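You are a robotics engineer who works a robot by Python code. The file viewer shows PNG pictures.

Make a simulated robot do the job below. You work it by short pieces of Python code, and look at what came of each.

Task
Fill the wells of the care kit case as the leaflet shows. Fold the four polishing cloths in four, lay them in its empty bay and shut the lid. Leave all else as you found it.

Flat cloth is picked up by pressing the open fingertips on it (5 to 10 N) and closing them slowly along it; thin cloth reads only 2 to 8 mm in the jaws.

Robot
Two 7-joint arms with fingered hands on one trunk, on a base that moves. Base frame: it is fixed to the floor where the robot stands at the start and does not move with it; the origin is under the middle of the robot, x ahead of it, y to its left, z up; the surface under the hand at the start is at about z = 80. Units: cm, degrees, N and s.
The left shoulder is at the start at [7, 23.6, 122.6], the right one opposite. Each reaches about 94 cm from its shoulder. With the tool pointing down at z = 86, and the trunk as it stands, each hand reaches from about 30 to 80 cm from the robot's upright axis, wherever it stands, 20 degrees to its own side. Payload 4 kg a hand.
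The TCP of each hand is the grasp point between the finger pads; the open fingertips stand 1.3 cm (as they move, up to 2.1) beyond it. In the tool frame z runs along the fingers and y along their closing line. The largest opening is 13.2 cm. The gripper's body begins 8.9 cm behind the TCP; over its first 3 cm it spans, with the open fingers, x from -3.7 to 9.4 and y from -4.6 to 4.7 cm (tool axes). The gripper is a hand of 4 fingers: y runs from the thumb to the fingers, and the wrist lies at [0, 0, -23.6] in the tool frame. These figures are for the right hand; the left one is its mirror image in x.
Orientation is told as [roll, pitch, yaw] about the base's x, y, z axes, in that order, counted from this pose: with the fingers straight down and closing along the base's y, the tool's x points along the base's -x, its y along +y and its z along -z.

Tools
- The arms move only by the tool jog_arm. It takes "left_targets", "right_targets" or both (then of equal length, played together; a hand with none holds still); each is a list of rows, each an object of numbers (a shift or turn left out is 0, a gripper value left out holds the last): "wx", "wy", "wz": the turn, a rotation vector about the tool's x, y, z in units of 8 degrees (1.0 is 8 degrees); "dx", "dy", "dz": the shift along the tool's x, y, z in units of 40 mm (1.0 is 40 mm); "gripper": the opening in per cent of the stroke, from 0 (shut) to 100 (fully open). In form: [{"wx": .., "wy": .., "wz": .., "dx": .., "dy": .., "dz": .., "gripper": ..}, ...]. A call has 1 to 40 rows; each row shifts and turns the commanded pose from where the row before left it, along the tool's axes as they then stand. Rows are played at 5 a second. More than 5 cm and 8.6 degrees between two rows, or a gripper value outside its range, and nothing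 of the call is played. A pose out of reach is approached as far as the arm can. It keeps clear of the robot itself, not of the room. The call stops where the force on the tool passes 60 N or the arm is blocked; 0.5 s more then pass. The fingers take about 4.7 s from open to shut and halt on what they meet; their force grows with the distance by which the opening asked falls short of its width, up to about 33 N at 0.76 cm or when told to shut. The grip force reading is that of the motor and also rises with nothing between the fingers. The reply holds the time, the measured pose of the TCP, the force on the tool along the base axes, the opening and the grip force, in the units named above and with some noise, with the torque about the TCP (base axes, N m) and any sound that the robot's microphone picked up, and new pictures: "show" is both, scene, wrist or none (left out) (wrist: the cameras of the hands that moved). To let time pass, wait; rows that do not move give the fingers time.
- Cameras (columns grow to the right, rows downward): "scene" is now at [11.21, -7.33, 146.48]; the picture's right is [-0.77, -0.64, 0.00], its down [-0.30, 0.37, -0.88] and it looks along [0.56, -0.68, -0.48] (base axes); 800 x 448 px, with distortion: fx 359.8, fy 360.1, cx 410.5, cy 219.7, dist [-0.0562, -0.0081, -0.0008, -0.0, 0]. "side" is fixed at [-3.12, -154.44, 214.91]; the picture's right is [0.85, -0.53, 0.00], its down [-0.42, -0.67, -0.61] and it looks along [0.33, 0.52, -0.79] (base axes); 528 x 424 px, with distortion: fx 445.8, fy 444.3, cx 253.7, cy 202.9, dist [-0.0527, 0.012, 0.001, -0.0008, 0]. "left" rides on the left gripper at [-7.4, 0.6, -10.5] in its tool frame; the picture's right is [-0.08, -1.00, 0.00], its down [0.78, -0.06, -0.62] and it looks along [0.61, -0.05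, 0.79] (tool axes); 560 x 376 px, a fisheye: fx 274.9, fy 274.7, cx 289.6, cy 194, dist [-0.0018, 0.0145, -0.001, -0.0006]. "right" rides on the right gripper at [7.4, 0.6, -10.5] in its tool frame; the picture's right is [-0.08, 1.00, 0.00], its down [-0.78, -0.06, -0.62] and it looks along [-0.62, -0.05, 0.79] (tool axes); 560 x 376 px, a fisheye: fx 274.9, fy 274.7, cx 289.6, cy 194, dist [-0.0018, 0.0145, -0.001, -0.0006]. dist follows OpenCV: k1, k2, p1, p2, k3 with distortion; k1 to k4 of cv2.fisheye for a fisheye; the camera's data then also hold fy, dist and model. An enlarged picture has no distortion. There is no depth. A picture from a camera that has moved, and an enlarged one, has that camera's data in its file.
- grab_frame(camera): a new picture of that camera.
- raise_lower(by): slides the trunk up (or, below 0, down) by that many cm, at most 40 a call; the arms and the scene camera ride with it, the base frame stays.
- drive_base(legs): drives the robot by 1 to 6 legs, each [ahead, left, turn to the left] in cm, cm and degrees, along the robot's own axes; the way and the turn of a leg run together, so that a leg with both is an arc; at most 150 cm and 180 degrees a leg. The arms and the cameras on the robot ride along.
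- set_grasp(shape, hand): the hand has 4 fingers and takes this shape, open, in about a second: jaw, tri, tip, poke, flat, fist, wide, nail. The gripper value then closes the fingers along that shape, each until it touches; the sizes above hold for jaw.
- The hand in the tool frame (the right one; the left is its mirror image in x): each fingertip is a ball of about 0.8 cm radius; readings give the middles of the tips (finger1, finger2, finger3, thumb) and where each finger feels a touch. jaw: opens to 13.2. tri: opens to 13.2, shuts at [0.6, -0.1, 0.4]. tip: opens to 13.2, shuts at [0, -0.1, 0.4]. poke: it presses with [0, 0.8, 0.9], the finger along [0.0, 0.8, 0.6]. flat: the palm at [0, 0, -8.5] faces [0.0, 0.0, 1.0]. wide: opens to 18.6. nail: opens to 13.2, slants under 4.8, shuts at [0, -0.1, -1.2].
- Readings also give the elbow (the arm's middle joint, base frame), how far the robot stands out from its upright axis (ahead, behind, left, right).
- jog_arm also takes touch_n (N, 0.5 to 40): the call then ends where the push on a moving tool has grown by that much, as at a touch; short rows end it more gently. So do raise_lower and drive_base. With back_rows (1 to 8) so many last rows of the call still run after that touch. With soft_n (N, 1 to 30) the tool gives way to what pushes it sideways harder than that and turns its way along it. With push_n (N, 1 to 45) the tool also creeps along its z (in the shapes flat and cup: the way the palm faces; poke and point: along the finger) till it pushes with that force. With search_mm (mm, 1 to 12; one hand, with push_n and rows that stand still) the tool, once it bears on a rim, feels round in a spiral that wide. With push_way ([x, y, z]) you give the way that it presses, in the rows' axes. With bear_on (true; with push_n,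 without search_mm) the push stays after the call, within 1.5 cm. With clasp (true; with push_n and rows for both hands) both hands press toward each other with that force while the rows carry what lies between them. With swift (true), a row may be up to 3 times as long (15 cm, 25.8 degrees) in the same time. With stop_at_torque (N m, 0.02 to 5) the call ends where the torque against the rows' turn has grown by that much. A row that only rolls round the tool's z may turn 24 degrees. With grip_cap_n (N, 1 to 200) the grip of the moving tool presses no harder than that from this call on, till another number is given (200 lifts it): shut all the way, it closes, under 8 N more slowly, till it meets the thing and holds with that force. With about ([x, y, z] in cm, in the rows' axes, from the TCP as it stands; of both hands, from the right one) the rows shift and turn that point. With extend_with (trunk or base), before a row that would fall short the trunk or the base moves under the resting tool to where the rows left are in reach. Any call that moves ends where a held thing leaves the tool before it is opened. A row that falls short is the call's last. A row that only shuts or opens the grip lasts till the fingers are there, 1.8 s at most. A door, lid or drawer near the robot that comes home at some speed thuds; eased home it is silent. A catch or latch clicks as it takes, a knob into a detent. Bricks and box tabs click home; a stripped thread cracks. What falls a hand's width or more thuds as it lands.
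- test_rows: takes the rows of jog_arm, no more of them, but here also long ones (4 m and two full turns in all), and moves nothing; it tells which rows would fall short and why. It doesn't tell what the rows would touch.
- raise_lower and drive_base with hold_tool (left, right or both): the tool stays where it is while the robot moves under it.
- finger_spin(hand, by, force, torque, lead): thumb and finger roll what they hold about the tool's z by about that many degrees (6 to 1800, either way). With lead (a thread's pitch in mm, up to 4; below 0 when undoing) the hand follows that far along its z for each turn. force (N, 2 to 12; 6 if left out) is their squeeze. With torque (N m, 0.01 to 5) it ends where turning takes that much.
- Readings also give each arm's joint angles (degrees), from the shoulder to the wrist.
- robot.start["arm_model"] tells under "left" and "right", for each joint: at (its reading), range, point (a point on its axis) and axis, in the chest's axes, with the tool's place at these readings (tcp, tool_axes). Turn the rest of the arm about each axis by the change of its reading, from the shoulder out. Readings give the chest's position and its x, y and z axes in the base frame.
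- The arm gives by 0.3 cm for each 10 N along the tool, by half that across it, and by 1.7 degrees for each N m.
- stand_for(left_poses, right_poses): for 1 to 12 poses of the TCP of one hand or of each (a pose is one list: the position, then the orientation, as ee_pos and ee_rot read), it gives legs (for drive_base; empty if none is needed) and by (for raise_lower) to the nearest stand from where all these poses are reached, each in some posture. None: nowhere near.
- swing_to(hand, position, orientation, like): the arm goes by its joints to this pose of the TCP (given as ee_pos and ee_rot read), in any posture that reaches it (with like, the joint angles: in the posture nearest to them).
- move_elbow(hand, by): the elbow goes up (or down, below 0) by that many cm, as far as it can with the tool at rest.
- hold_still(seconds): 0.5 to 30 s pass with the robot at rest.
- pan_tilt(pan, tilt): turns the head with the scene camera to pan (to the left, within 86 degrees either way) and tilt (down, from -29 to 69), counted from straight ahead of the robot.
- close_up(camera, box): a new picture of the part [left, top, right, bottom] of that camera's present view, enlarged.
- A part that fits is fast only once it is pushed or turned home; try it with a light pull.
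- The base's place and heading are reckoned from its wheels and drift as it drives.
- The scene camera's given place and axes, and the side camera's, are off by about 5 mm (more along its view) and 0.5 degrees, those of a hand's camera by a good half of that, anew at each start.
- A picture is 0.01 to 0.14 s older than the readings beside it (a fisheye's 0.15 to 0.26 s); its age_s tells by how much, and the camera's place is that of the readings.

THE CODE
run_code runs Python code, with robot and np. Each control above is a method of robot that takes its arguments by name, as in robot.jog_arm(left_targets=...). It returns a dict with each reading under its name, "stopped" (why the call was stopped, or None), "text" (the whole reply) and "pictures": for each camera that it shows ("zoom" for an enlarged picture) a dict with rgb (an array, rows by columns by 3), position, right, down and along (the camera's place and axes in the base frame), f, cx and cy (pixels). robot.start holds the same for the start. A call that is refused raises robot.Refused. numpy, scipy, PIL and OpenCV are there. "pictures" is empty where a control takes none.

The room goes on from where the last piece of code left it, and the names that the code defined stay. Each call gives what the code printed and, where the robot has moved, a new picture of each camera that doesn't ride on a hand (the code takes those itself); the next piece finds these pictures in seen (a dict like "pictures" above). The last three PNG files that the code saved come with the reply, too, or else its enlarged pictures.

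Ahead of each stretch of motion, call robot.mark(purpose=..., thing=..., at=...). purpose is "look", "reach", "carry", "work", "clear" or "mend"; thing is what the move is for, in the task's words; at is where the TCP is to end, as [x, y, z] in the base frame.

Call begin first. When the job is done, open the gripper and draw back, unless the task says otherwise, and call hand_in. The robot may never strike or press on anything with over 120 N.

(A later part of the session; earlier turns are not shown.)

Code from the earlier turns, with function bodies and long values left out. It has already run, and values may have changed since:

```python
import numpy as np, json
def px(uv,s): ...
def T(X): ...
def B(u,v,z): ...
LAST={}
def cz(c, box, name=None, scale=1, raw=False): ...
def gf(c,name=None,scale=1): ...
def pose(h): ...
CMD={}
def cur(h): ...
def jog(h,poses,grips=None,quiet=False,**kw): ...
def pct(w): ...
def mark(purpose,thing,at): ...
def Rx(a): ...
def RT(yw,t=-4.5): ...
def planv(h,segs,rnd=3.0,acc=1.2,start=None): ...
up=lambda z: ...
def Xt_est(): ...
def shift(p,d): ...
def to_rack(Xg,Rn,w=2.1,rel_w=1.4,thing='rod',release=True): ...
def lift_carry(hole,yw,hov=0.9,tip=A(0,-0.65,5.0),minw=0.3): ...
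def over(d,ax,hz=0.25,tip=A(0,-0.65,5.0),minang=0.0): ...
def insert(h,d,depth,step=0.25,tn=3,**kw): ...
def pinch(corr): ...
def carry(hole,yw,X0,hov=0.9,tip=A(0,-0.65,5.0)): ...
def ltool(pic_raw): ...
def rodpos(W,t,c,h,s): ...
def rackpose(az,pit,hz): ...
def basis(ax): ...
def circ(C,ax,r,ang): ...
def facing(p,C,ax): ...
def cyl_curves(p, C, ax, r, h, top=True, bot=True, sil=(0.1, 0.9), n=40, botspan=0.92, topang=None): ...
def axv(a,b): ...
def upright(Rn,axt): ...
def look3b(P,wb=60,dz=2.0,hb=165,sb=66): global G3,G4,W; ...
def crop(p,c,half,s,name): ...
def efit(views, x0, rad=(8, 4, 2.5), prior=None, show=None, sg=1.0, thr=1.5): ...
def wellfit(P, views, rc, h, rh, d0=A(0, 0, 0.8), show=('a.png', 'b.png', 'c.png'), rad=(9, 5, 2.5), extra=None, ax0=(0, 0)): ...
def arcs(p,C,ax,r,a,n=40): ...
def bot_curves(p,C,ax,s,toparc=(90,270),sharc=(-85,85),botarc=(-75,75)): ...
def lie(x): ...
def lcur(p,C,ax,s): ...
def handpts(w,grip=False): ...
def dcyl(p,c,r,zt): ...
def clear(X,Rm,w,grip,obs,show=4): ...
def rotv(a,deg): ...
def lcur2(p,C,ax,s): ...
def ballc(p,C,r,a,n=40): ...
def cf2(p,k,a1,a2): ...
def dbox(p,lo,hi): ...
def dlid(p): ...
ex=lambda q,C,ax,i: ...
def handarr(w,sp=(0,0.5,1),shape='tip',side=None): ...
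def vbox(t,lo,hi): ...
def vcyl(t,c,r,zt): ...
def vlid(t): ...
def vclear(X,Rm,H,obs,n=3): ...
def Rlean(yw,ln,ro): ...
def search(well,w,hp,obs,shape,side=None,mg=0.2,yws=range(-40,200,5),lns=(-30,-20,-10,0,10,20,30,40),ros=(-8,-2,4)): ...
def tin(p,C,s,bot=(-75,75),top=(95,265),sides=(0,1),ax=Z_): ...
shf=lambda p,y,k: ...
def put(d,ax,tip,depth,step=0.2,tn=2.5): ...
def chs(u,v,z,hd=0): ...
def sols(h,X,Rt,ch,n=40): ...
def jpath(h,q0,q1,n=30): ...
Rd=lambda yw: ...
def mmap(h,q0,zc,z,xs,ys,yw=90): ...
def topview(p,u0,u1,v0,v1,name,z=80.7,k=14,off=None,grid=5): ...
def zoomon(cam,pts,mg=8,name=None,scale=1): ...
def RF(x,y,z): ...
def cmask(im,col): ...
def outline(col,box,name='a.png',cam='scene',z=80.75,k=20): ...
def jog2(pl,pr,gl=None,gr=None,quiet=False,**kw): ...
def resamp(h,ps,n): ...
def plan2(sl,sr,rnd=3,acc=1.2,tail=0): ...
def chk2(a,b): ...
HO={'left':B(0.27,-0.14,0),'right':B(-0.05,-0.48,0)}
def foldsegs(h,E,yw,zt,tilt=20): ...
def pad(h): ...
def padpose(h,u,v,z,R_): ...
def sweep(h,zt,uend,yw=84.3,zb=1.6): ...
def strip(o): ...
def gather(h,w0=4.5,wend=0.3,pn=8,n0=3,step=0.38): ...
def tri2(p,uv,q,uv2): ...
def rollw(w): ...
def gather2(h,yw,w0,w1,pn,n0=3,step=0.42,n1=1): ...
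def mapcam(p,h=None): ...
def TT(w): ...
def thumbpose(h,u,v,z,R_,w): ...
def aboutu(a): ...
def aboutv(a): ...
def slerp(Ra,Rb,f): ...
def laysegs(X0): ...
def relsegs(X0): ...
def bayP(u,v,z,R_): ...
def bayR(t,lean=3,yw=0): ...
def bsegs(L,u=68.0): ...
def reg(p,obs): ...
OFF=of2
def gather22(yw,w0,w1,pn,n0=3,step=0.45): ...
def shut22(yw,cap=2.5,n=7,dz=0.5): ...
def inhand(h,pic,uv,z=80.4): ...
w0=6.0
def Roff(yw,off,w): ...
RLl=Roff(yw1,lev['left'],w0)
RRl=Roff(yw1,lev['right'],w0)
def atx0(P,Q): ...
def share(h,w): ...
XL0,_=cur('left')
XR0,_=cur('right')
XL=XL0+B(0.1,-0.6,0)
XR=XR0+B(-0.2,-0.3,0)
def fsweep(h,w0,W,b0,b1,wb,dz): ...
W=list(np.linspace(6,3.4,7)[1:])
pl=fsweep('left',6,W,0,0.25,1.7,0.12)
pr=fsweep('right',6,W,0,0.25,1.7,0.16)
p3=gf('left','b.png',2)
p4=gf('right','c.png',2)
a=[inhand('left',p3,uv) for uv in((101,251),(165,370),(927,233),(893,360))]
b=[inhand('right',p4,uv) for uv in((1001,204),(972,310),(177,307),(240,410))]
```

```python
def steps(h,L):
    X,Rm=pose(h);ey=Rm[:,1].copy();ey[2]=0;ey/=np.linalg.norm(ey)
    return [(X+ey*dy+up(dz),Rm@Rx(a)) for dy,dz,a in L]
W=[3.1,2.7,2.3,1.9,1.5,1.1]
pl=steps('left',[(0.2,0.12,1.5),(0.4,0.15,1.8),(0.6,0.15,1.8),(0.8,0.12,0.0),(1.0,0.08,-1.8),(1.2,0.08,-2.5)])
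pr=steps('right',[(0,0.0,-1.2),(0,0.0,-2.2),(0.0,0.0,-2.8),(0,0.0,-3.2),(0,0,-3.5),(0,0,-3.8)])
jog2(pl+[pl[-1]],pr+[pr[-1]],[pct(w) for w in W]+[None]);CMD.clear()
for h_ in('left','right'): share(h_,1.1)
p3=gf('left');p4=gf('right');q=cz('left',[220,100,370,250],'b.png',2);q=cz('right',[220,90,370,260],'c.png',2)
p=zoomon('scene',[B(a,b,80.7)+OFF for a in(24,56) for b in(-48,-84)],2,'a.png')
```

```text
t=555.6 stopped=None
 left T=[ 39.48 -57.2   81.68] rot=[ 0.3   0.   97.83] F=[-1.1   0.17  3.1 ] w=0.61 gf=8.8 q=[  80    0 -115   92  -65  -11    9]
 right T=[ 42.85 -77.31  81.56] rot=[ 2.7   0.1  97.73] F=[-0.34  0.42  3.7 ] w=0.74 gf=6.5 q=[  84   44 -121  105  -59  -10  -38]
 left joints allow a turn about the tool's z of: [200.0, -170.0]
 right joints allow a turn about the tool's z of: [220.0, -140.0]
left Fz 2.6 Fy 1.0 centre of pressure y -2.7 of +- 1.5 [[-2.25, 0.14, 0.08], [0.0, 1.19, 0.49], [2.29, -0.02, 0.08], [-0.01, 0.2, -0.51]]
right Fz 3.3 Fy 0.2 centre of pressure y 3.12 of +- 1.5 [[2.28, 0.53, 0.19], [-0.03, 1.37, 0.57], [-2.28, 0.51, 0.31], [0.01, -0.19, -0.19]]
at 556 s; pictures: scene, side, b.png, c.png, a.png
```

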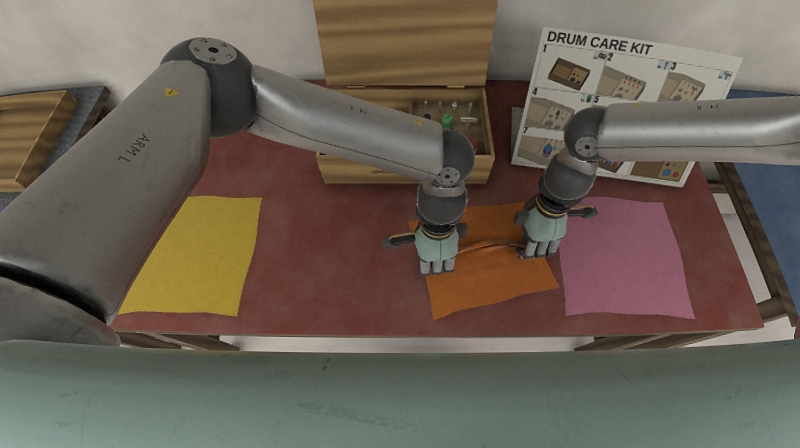

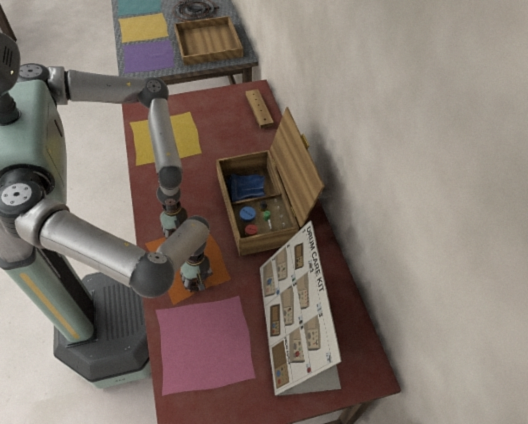

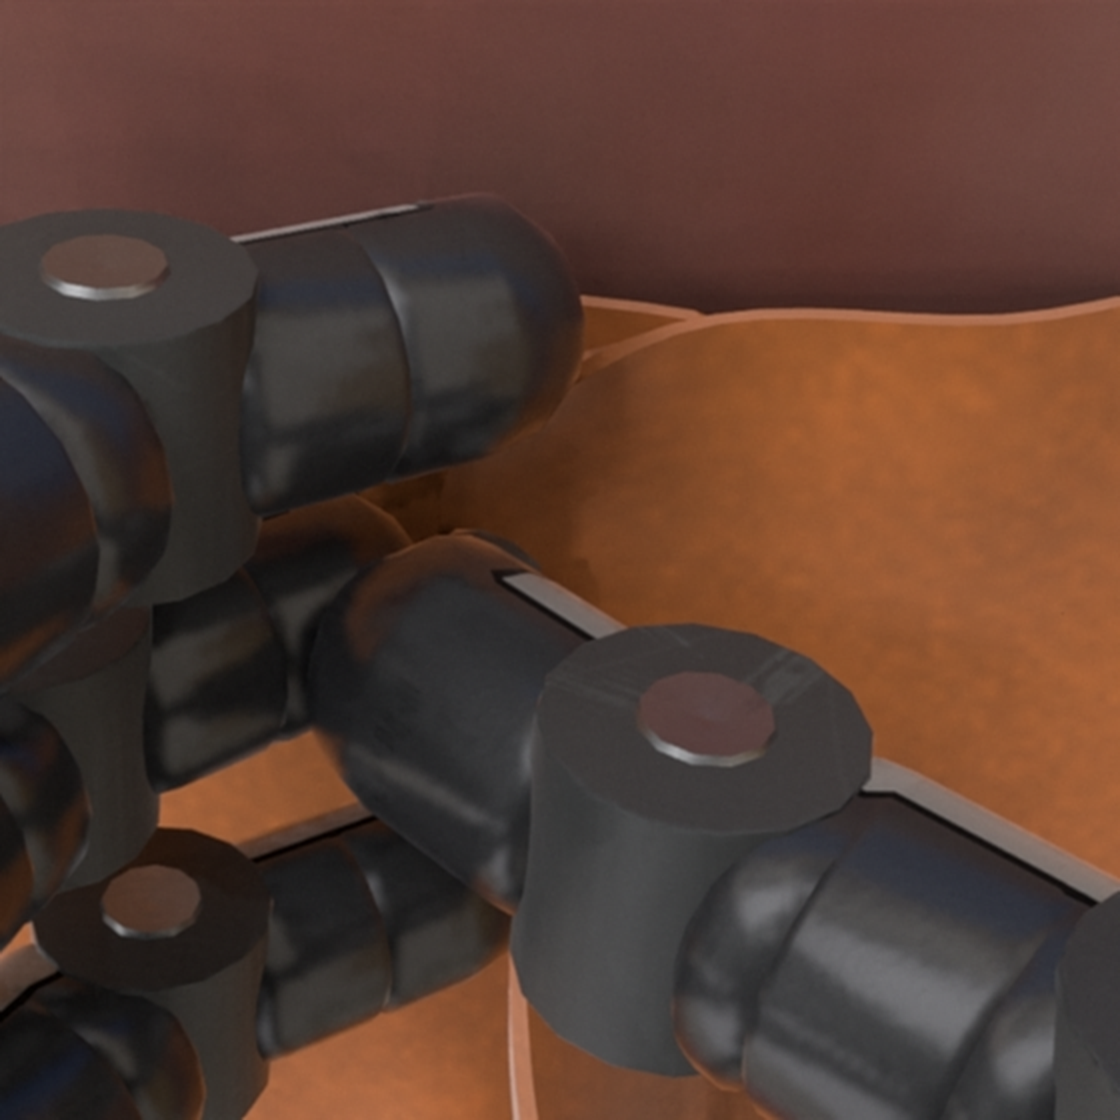

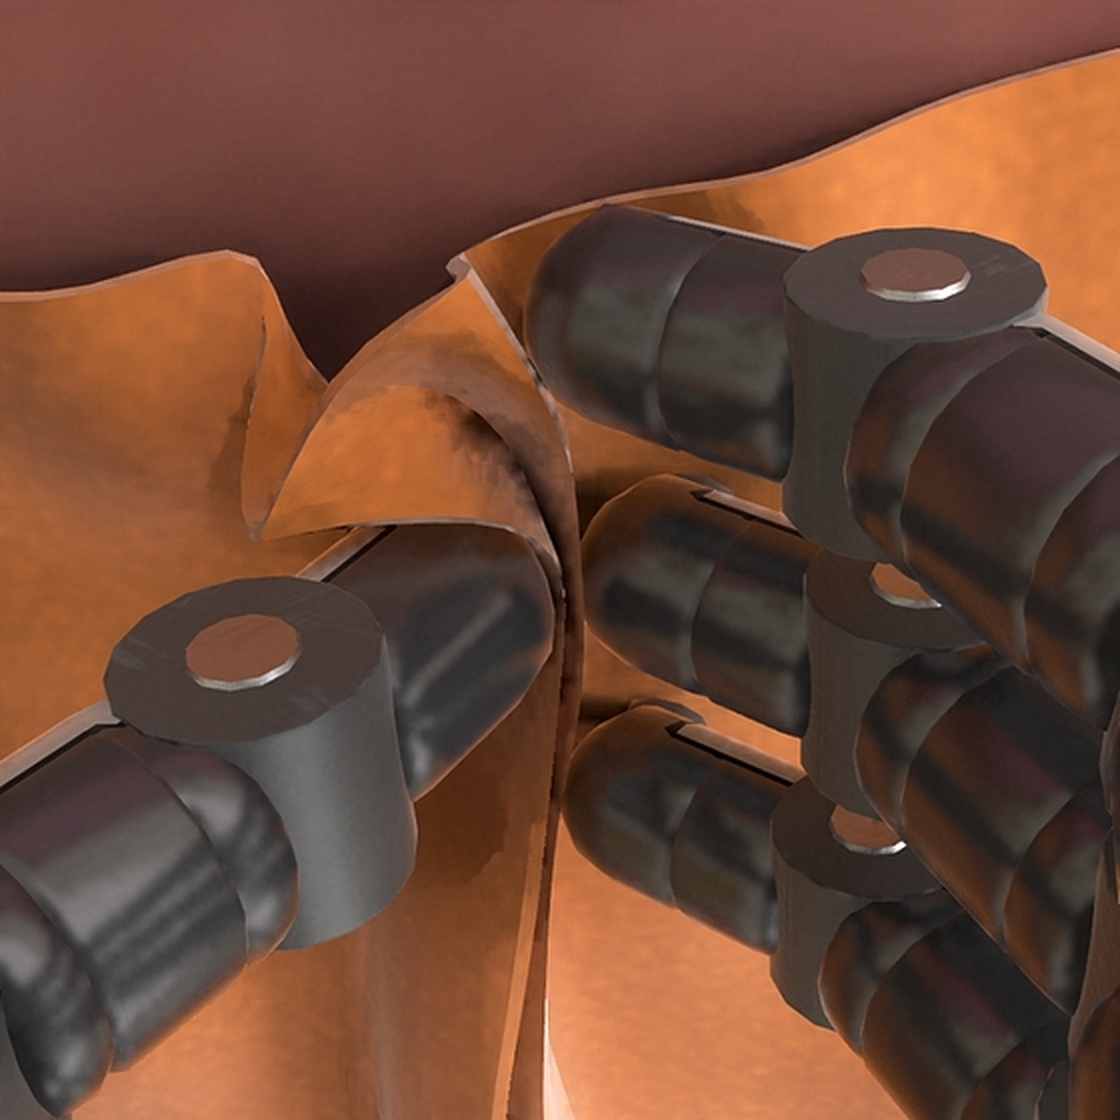

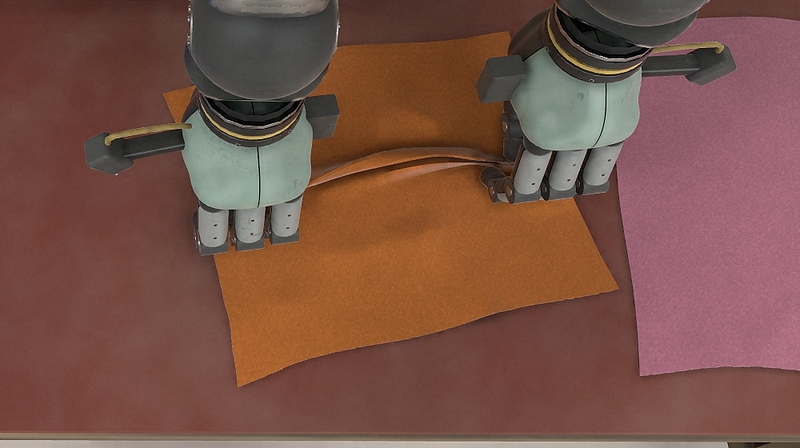

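```python
CMD.clear();XL0,RL0=pose('left');XR0,RR0=pose('right');yw1=102.0
R1=RT(yw1,-0.5);XL=XL0+B(0.3,-0.8,3.6);XR=XR0+B(0,0.8,7.0)
a=planv('left',[(XL0+up(2),RL0,1.0),(XL,R1,1.0)],rnd=0.7,acc=0.8)
b=[(XR0+up(0.3),RR0)]*4+planv('right',[(XR,R1,1.2)],acc=0.5,start=(XR0+up(0.3),RR0));b+=[b[-1]]*2
a+=[a[-1]]*(len(b)-len(a))
mark('mend','orange polishing cloth',XR)
jog2(a,b,[None,pct(5.0)]+[None]*(len(a)-2),[0]+[None]*(len(a)-1),grip_cap_n=4);print(LAST['right_fingertips'])
p=zoomon('scene',[B(a,b,80.7)+OFF for a in(24,56) for b in(-48,-84)],2,'a.png')
p3=gf('left','b.png',2);p4=gf('right','c.png',2)
```

```text
t=559.2 stopped=None
 left T=[ 39.76 -58.02  85.15] rot=[  0.3    0.   102.23] F=[-0.41 -0.03  0.6 ] w=5.06 gf=0.2 q=[  82    0 -111   94  -69   -9   16]
 right T=[ 42.81 -76.58  88.39] rot=[  0.3    0.2  102.03] F=[0.32 0.31 0.  ] w=0.03 gf=3.3 q=[  93   47 -119  115  -65  -10  -36]
 left joints allow a turn about the tool's z of: [210.0, -160.0]
 right joints allow a turn about the tool's z of: [210.0, -140.0]
[[2.4, 0.7, 0.46], [-0.01, 1.07, 0.52], [-2.31, 0.58, 0.5], [0.08, -0.72, 0.29]]
at 559 s; pictures: scene, side, a.png, b.png, c.png
```

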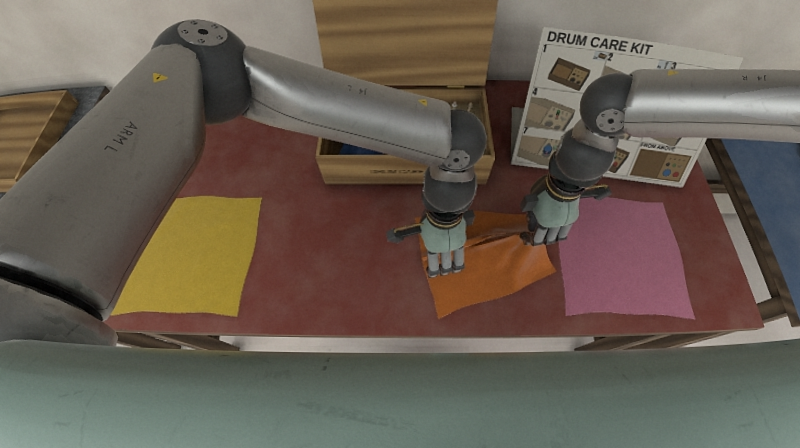

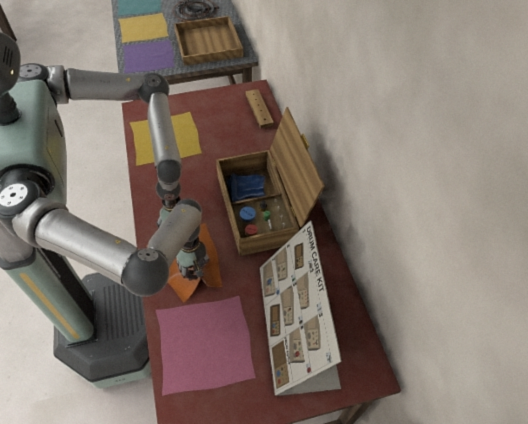

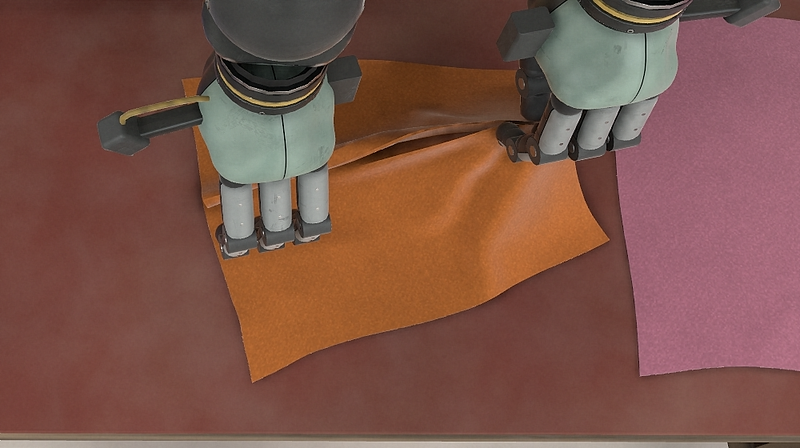

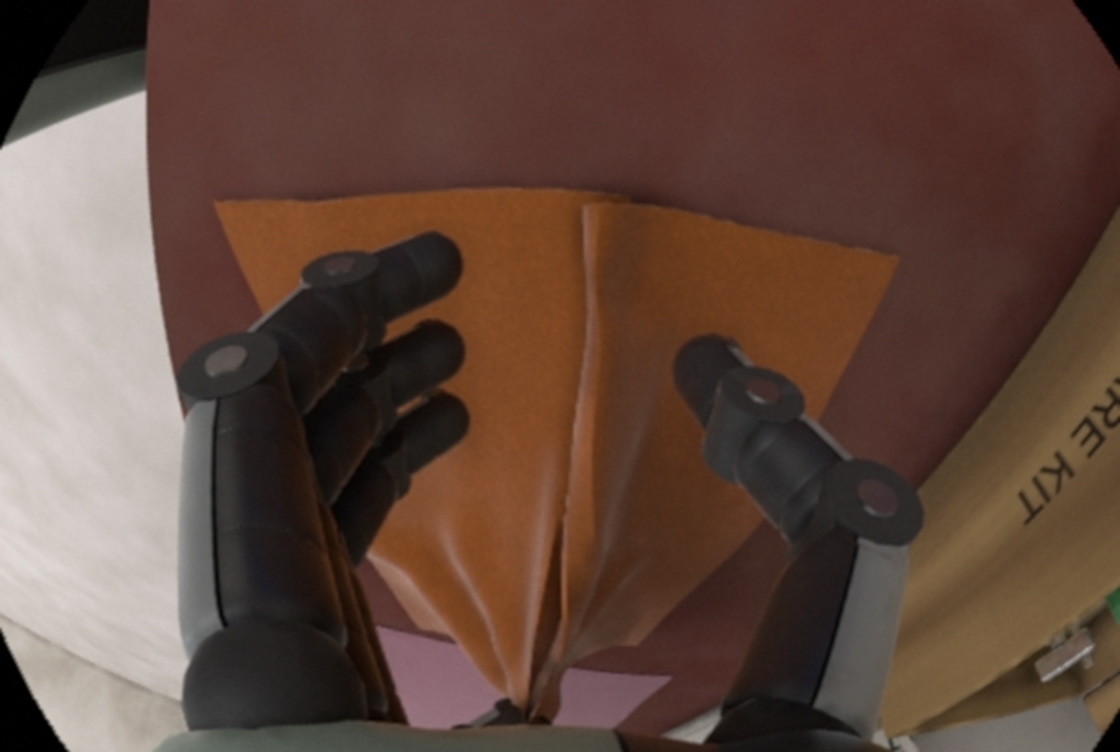

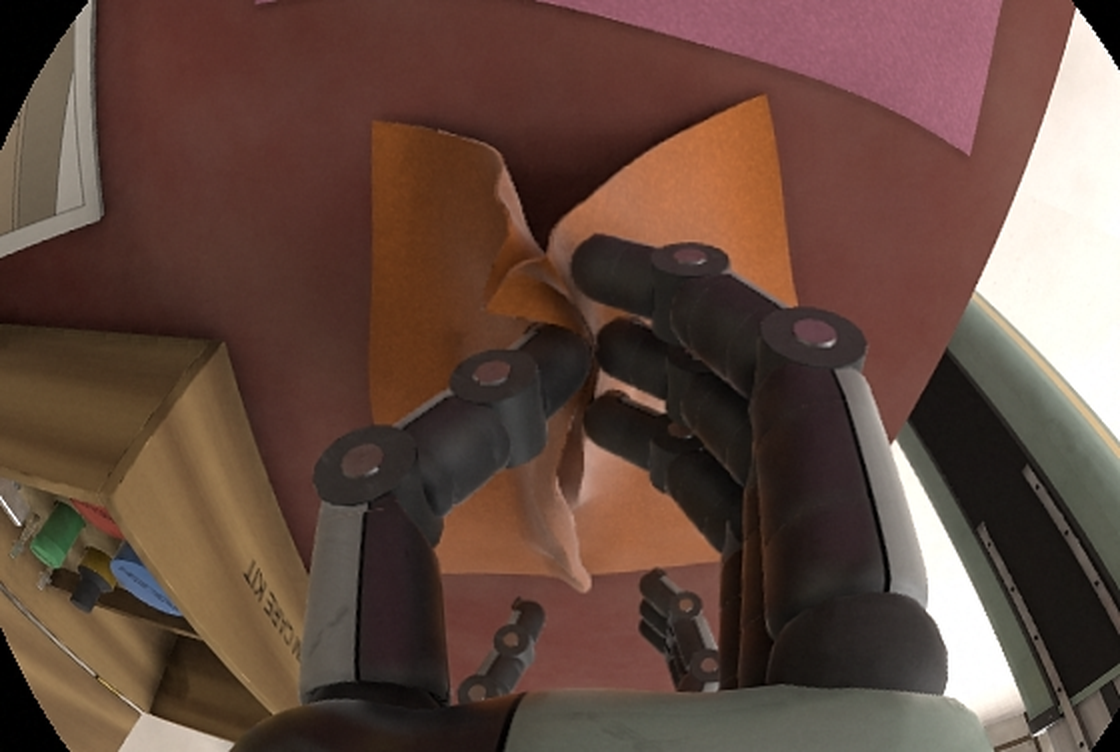

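```python
pl3=mapcam(p3,'left');pr4=mapcam(p4,'right');pc=mapcam(p)
qL=mapcam(cz('left',[240,80,350,300],'b.png',2),'left');qS=mapcam(zoomon('scene',[B(a,b,80.7)+OFF for a in(36,44) for b in(-52,-60)],1,'a.png'));qR=mapcam(cz('right',[255,235,335,315],'c.png',2),'right')
P,e=tri2(pl3,px((585,207),2),pc,(206,205));print(T(P),e)
P,e=tri2(pl3,px((585,207),2),pr4,px((585,590),2));print(T(P),e)
print([inhand('left',p3,uv) for uv in((215,202),(260,315),(898,257),(830,395),(634,201),(585,207),(583,400))])
```

```text
[ 39.09 -54.06  82.47] 0.13892628549835004
[ 39.15 -54.25  81.93] 0.7455458770161317
[array([-2.49, 11.81]), array([ 1.86, 10.99]), array([ -2.2 , -10.72]), array([  3.75, -10.18]), array([-2.71, -1.65]), array([-2.39, -0.27]), array([ 4.75, -0.82])]
at 559 s; pictures: b.png, a.png, c.png
```

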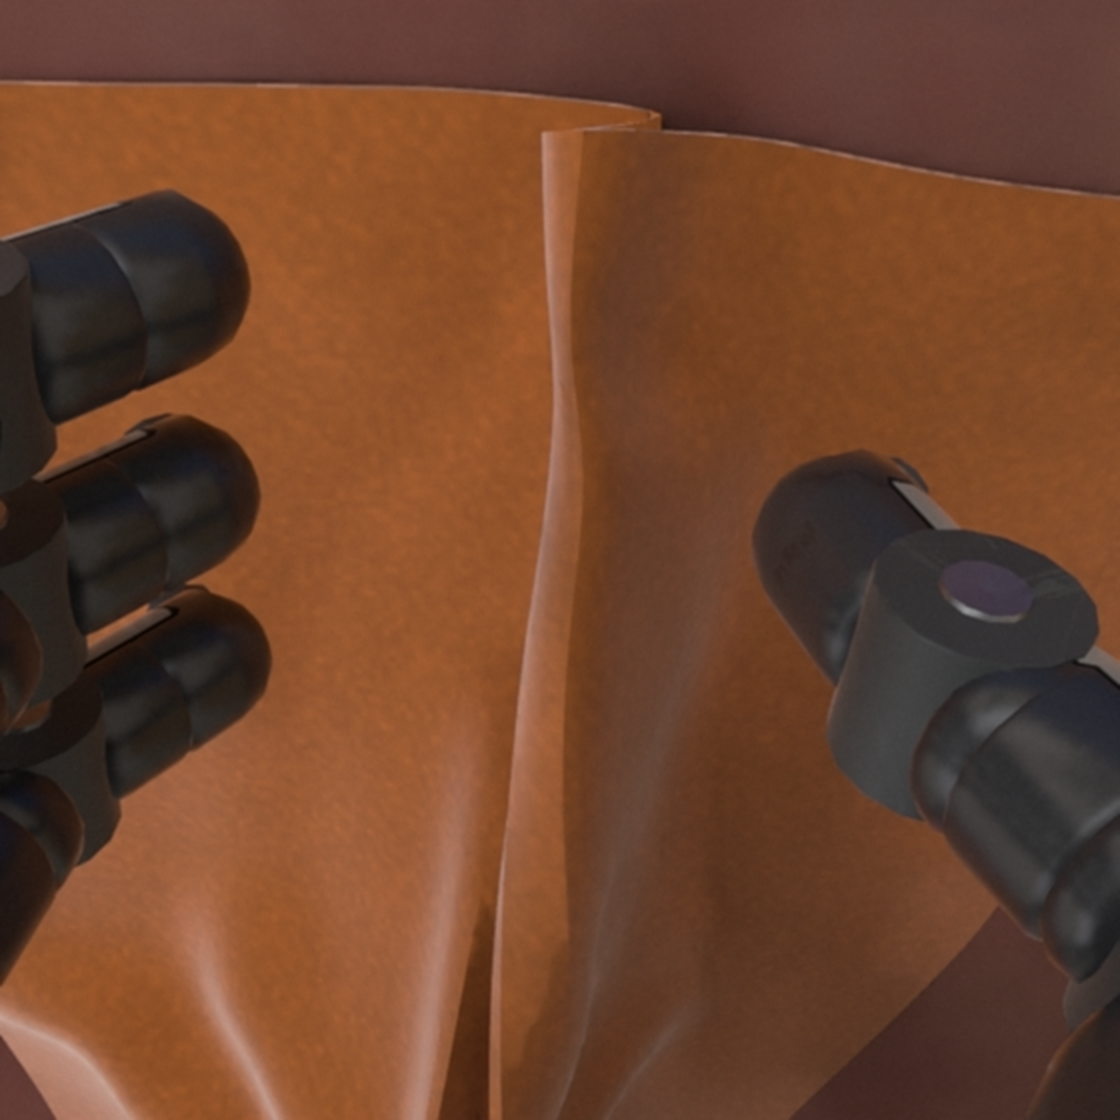

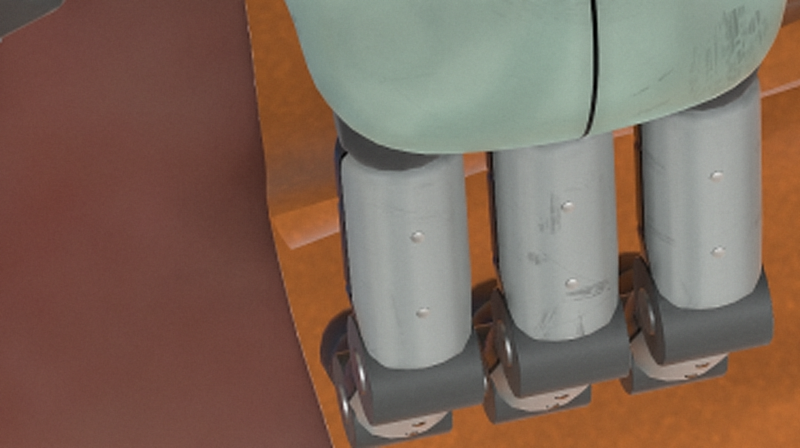

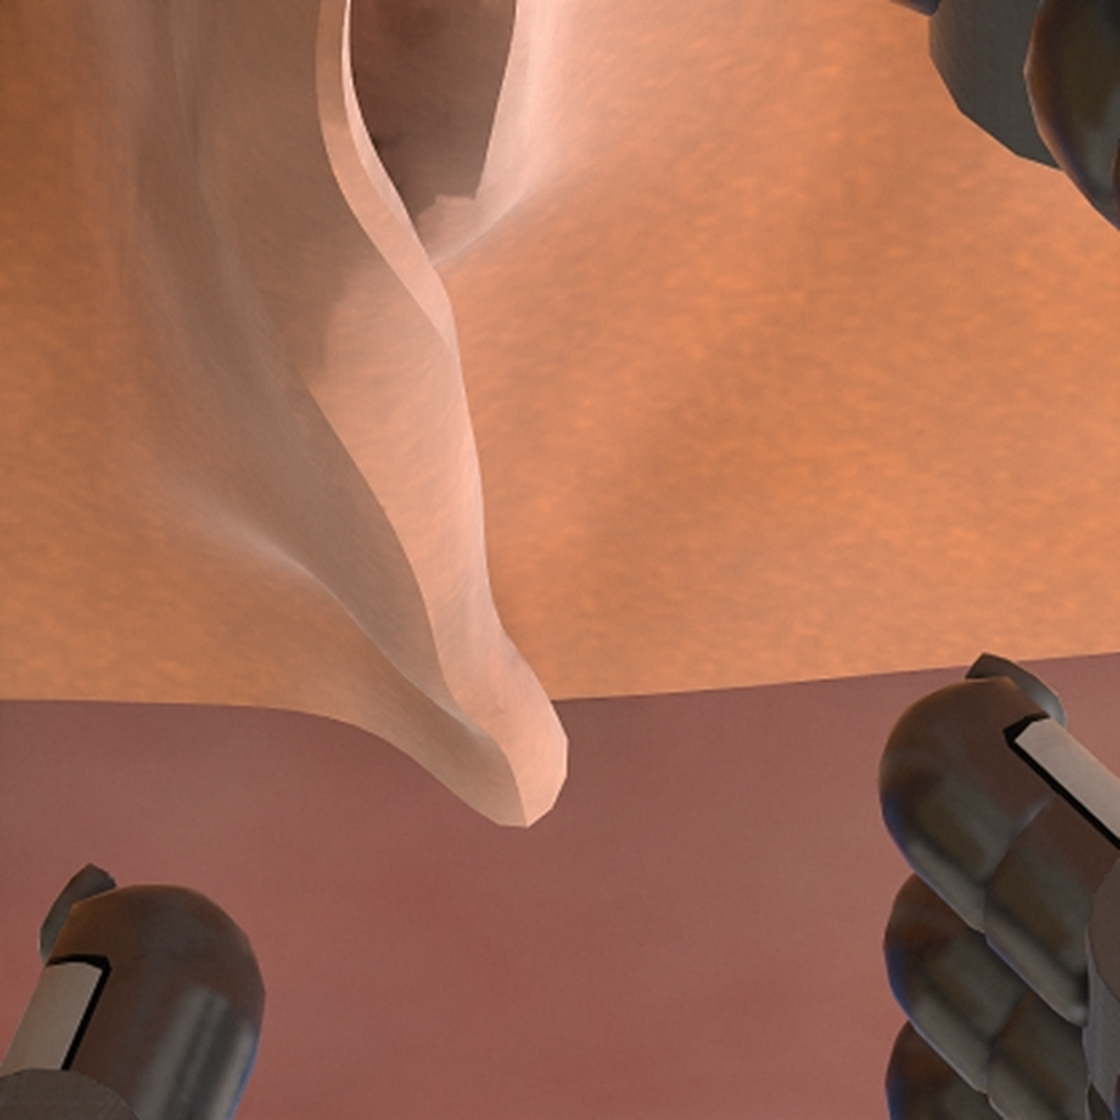

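```python
h='left';X,Rm=cur(h);R1=RT(yw1,-2.2);Xd=X+B(0.0,0.2,0);Xd[2]=81.9
mark('mend','orange polishing cloth',Xd)
ps=planv(h,[(Xd,R1,1.0)],acc=0.6);jog(h,ps,[pct(4.5)]+[None]*(len(ps)-1),quiet=True)
jog(h,[(Xd,R1)]*4,push_n=4);share(h,4.5)
W=list(np.linspace(4.5,1.3,9)[1:]);CMD.clear()
pl=steps(h,[((4.5-w)/2,-0.02*(4.5-w),-0.35*(4.5-w)) for w in W])
jog(h,pl+[pl[-1]],[pct(w) for w in W]+[None]);CMD.clear();share(h,1.3)
p3=gf('left','c.png',2);q=cz('left',[220,100,370,250],'b.png',2)
p=zoomon('scene',[B(a,b,80.7)+OFF for a in(24,56) for b in(-48,-84)],2,'a.png')
```

```text
t=561.5 stopped=None
 left T=[ 39.81 -57.84  81.79] rot=[  1.9    0.   102.23] F=[-0.19 -0.06  3.8 ] w=4.61 gf=0.0 q=[  79    0 -113   89  -66   -9   11]
 left joints allow a turn about the tool's z of: [200.0, -170.0]
left Fz 3.3 Fy 0.2 centre of pressure y -4.38 of +- 3.2 [[-2.29, 2.99, 0.47], [0.09, 3.04, 0.51], [2.31, 3.06, 0.54], [-0.03, -3.27, 0.23]]
t=563.8 stopped=None
 left T=[ 38.26 -58.19  81.72] rot=[  2.7    0.   102.23] F=[0.45 0.25 4.7 ] w=1.76 gf=3.9 q=[  78    0 -113   91  -67  -10   13]
 left joints allow a turn about the tool's z of: [200.0, -160.0]
left Fz 4.2 Fy -0.4 centre of pressure y -2.38 of +- 1.6 [[-2.27, 1.48, 0.58], [0.04, 1.47, 0.49], [2.32, 1.52, 0.52], [0.09, -1.83, 0.3]]
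at 564 s; pictures: scene, side, c.png, b.png, a.png
```

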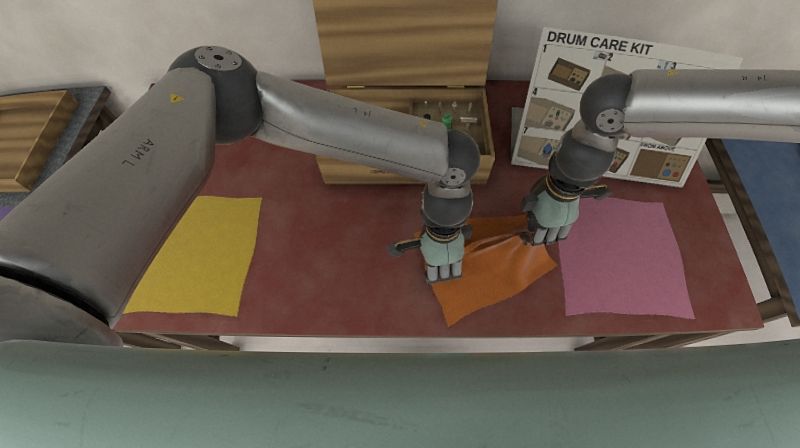

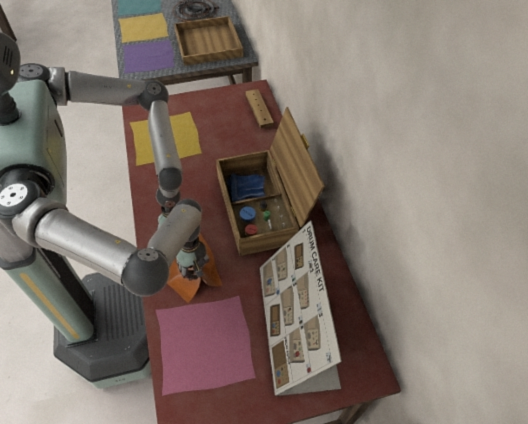

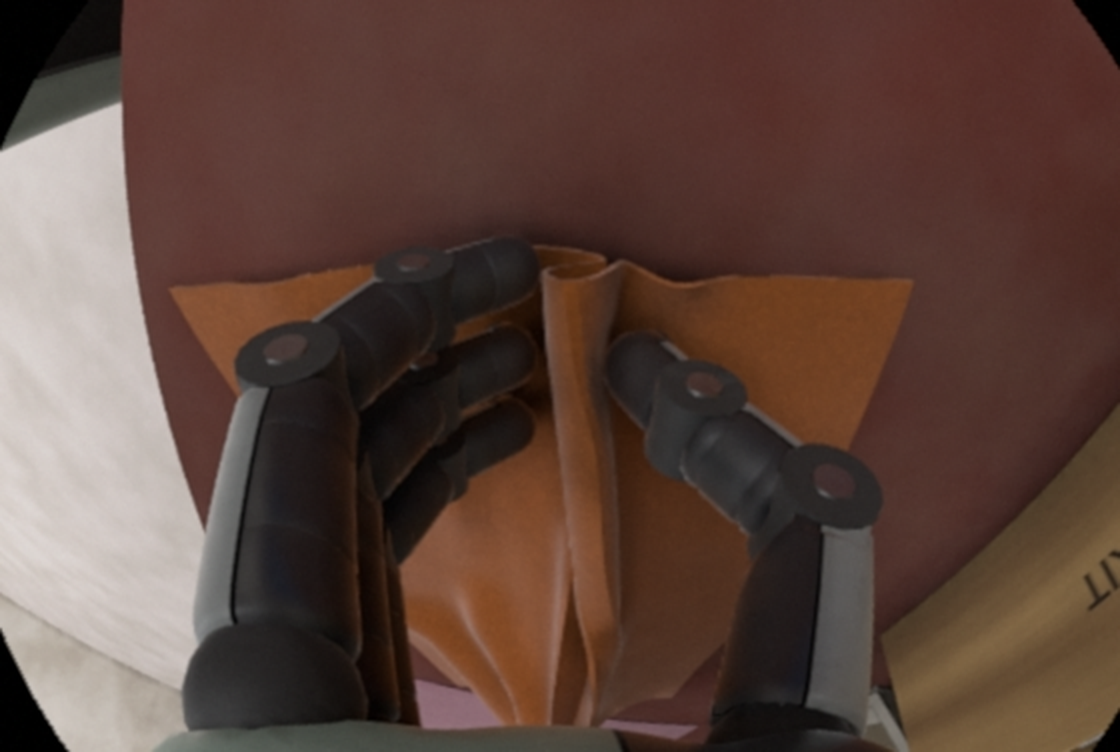

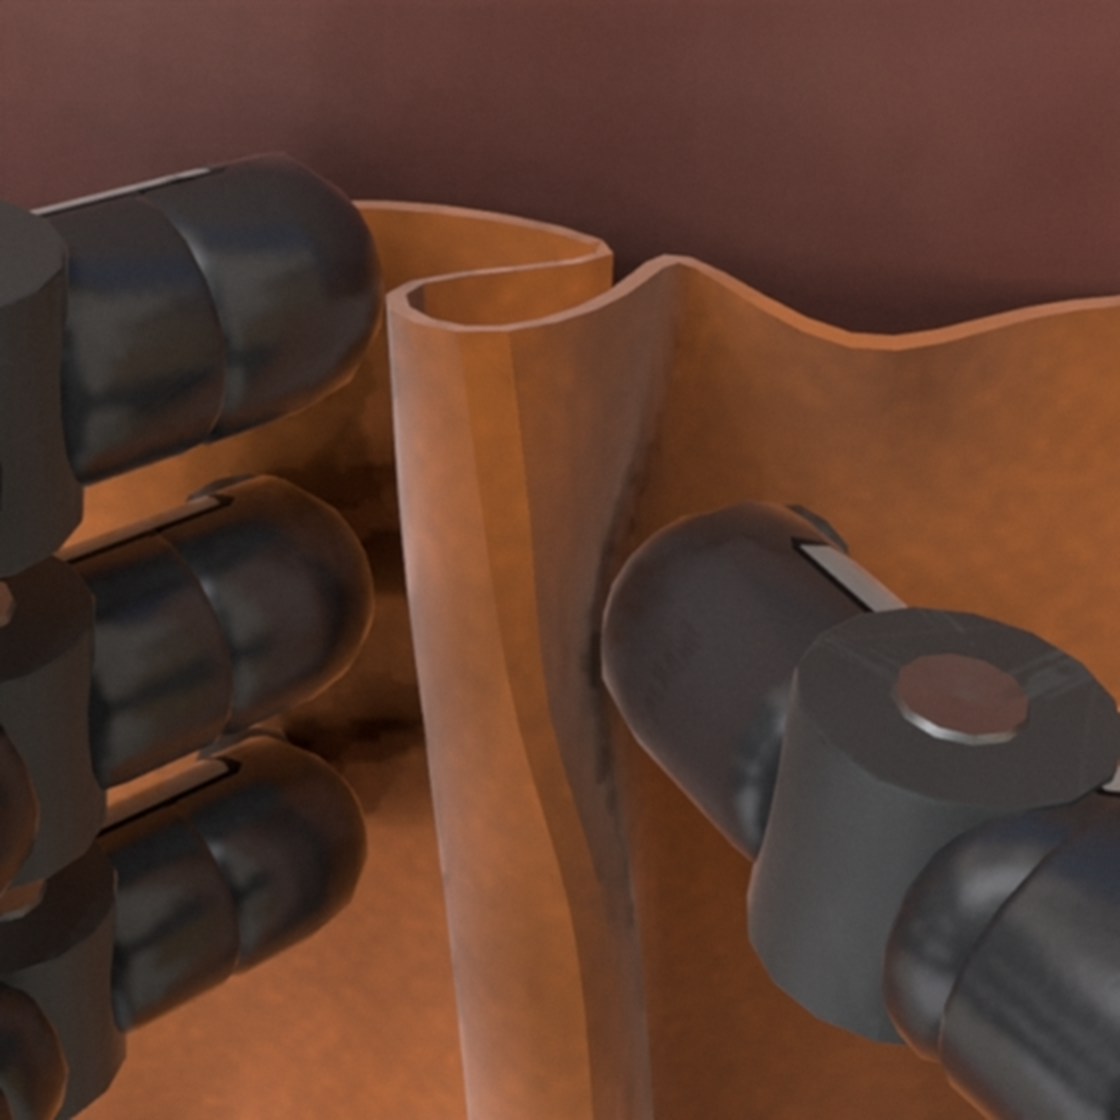

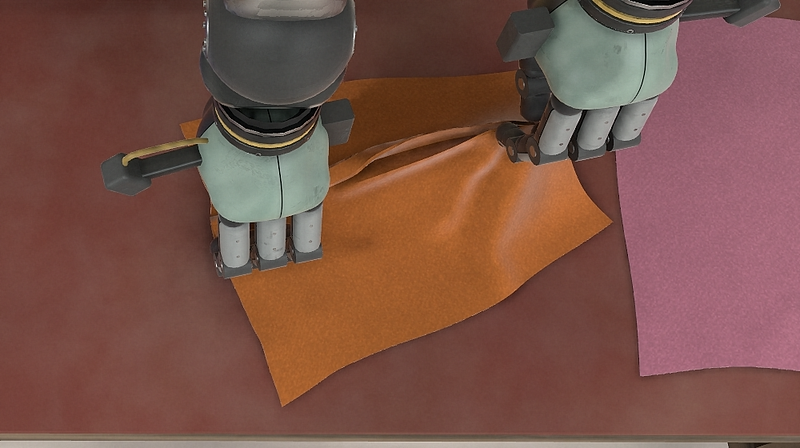

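```python
a=[inhand('left',p3,uv) for uv in((170,288),(235,385),(912,280),(868,400))];print(a,atx0(a[0],a[1]),atx0(a[2],a[3]))
pl=steps(h,[(0,0.05,1.5),(-0.2,0.08,2.5),(-0.4,0.1,3.0)]+[(-0.4,0.1,3.0)]*6)
jog(h,pl,[None,0]+[None]*7);CMD.clear();share(h,0.3)
p3=gf('left','c.png',2);q=cz('left',[220,100,370,250],'b.png',2)
```

```text
[array([-0.87, 12.19]), array([ 2.69, 10.75]), array([-3.03, -8.62]), array([ 0.96, -8.89])] 11.838089887640448 -8.825037593984963
t=565.7 stopped=None
 left T=[ 38.68 -58.09  81.83] rot=[  0.1    0.   102.23] F=[-0.56  0.45  4.4 ] w=0.0 gf=3.8 q=[  78   -1 -113   92  -67  -12   14]
 left joints allow a turn about the tool's z of: [210.0, -160.0]
left Fz 3.9 Fy 0.3 centre of pressure y -0.47 of +- 1.1 [[-2.29, 0.21, 0.45], [-0.02, 0.74, 0.6], [2.22, 0.13, 0.48], [-0.05, -1.05, 0.49]]
at 566 s; pictures: scene, side, c.png, b.png
```

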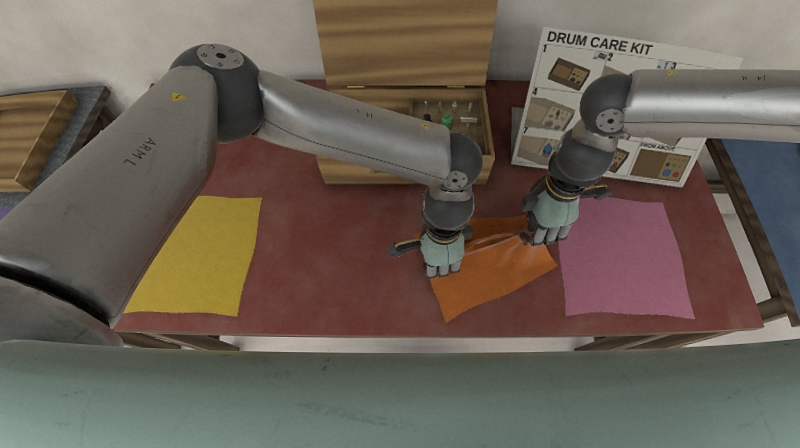

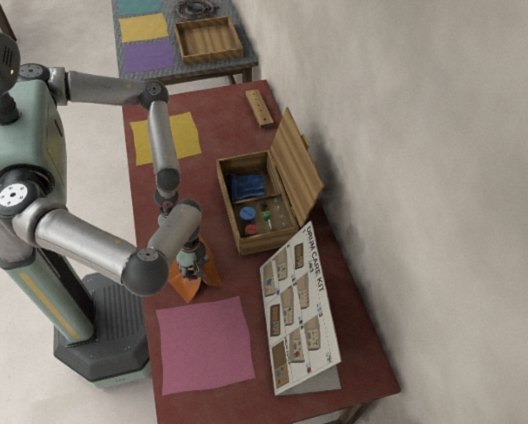

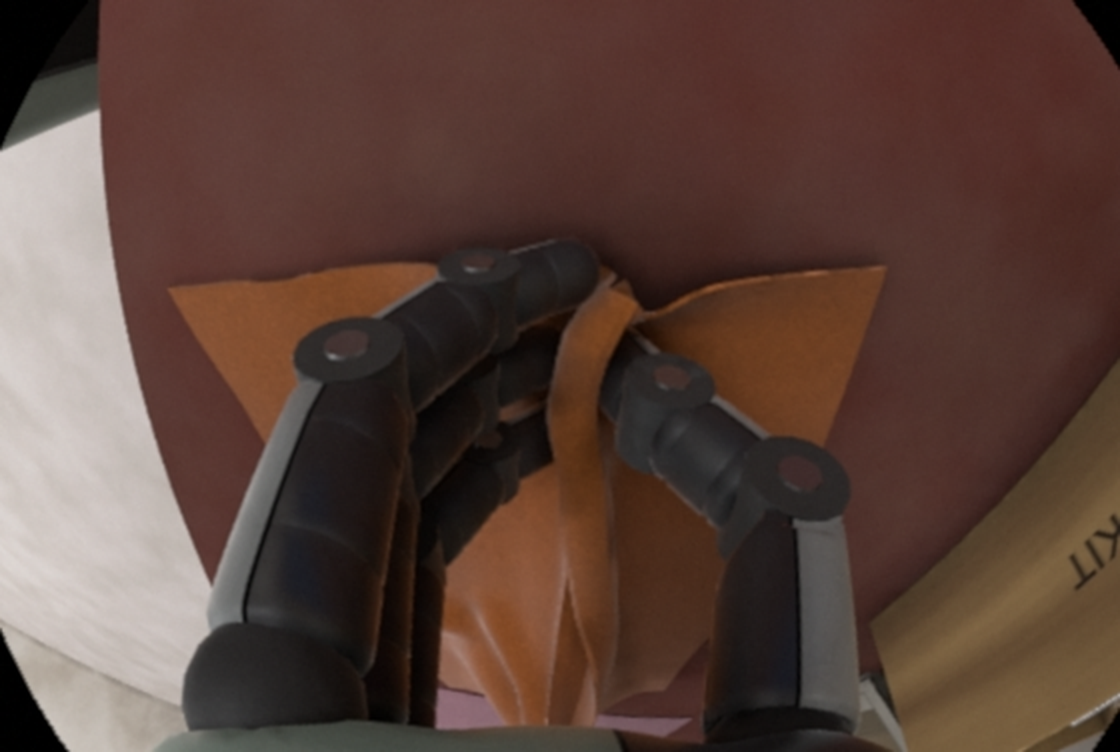

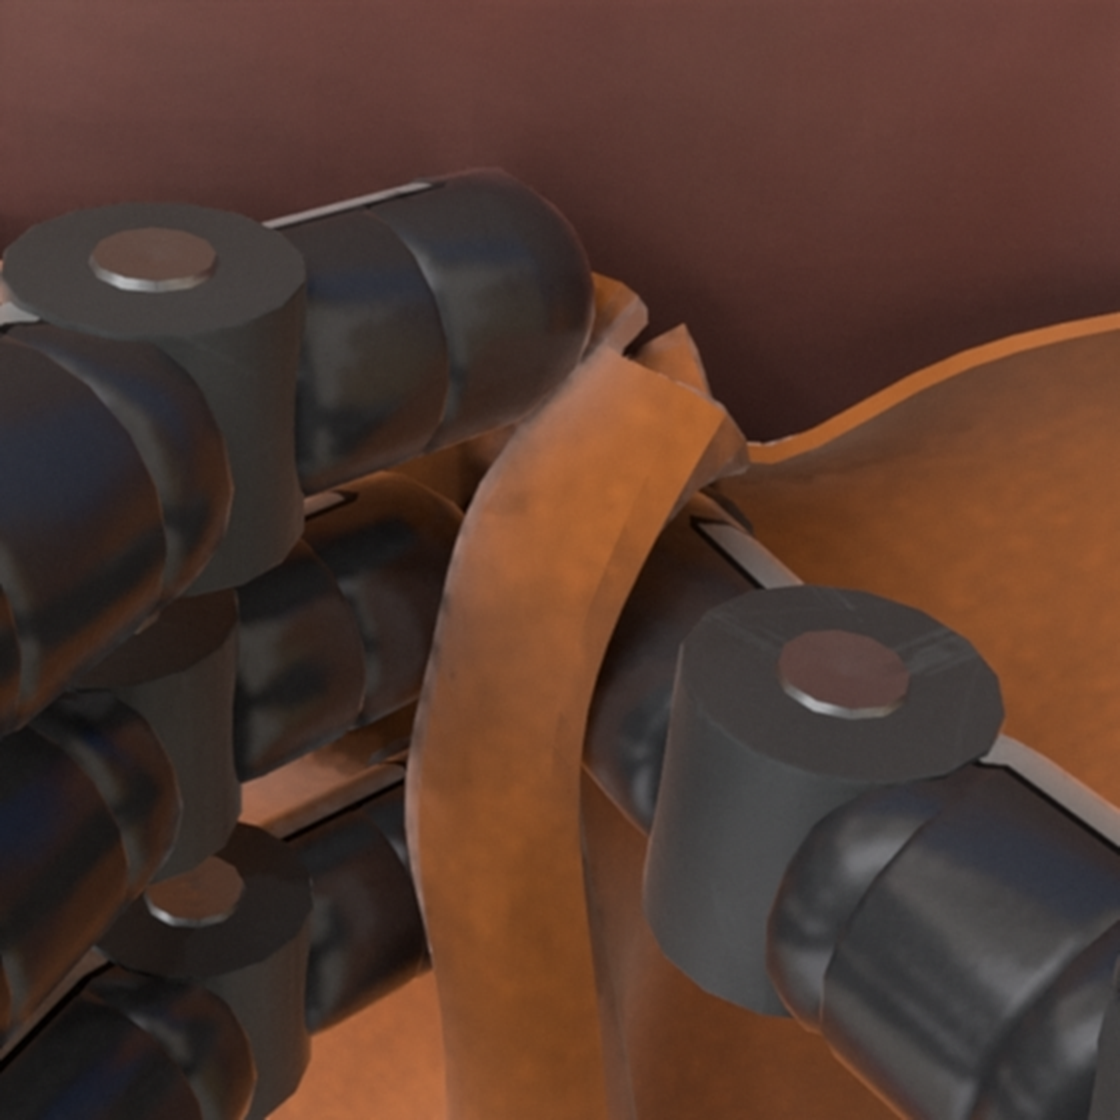

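```python
CMD.clear();XL0,RL0=pose('left');XR0,RR0=pose('right');R1=RT(91,0)
XL=B(39.5,-54.0,95.5)+OFF+HO['left'];XR=B(39.8,-74.5,95.5)+OFF+HO['right']
pl,pr=plan2([(XL0+B(0,0.8,6),RT(98,0),1.3),(XL,R1,1.5)],[(XR,R1,1.0)],acc=0.5,tail=3);print(len(pl),chk2(pl,pr),[round(np.linalg.norm((a[0]-HO['left'])-(b[0]-HO['right'])),1) for a,b in zip(pl,pr)])
mark('work','orange polishing cloth',XL)
jog2(pl,pr)
p=zoomon('scene',[B(a,b,c)+OFF for a in(35,45) for b in(-48,-82) for c in(80.7,97)],2,'a.png')
p3=gf('left','b.png',2);p4=gf('right','c.png',2)
```

```text
16 True [np.float64(19.7), np.float64(19.6), np.float64(19.5), np.float64(19.4), np.float64(19.3), np.float64(19.3), np.float64(19.4), np.float64(19.5), np.float64(19.7), np.float64(20.0), np.float64(20.3), np.float64(20.4), np.float64(20.5), np.float64(20.5), np.float64(20.5), np.float64(20.5)]
t=569.0 stopped=None
 left T=[ 39.71 -54.98  95.36] rot=[ 0.    0.1  91.13] F=[-0.16 -2.15 -0.2 ] w=0.0 gf=4.0 q=[  98    6 -110  109  -69    2   13]
 right T=[ 39.82 -75.84  95.53] rot=[ 0.   -0.4  91.23] F=[0.19 2.05 0.3 ] w=0.03 gf=3.6 q=[ 100   51 -114  127  -72   -5  -17]
 left joints allow a turn about the tool's z of: [200.0, -160.0]
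 right joints allow a turn about the tool's z of: [190.0, -160.0]
at 569 s; pictures: scene, side, a.png, b.png, c.png
```

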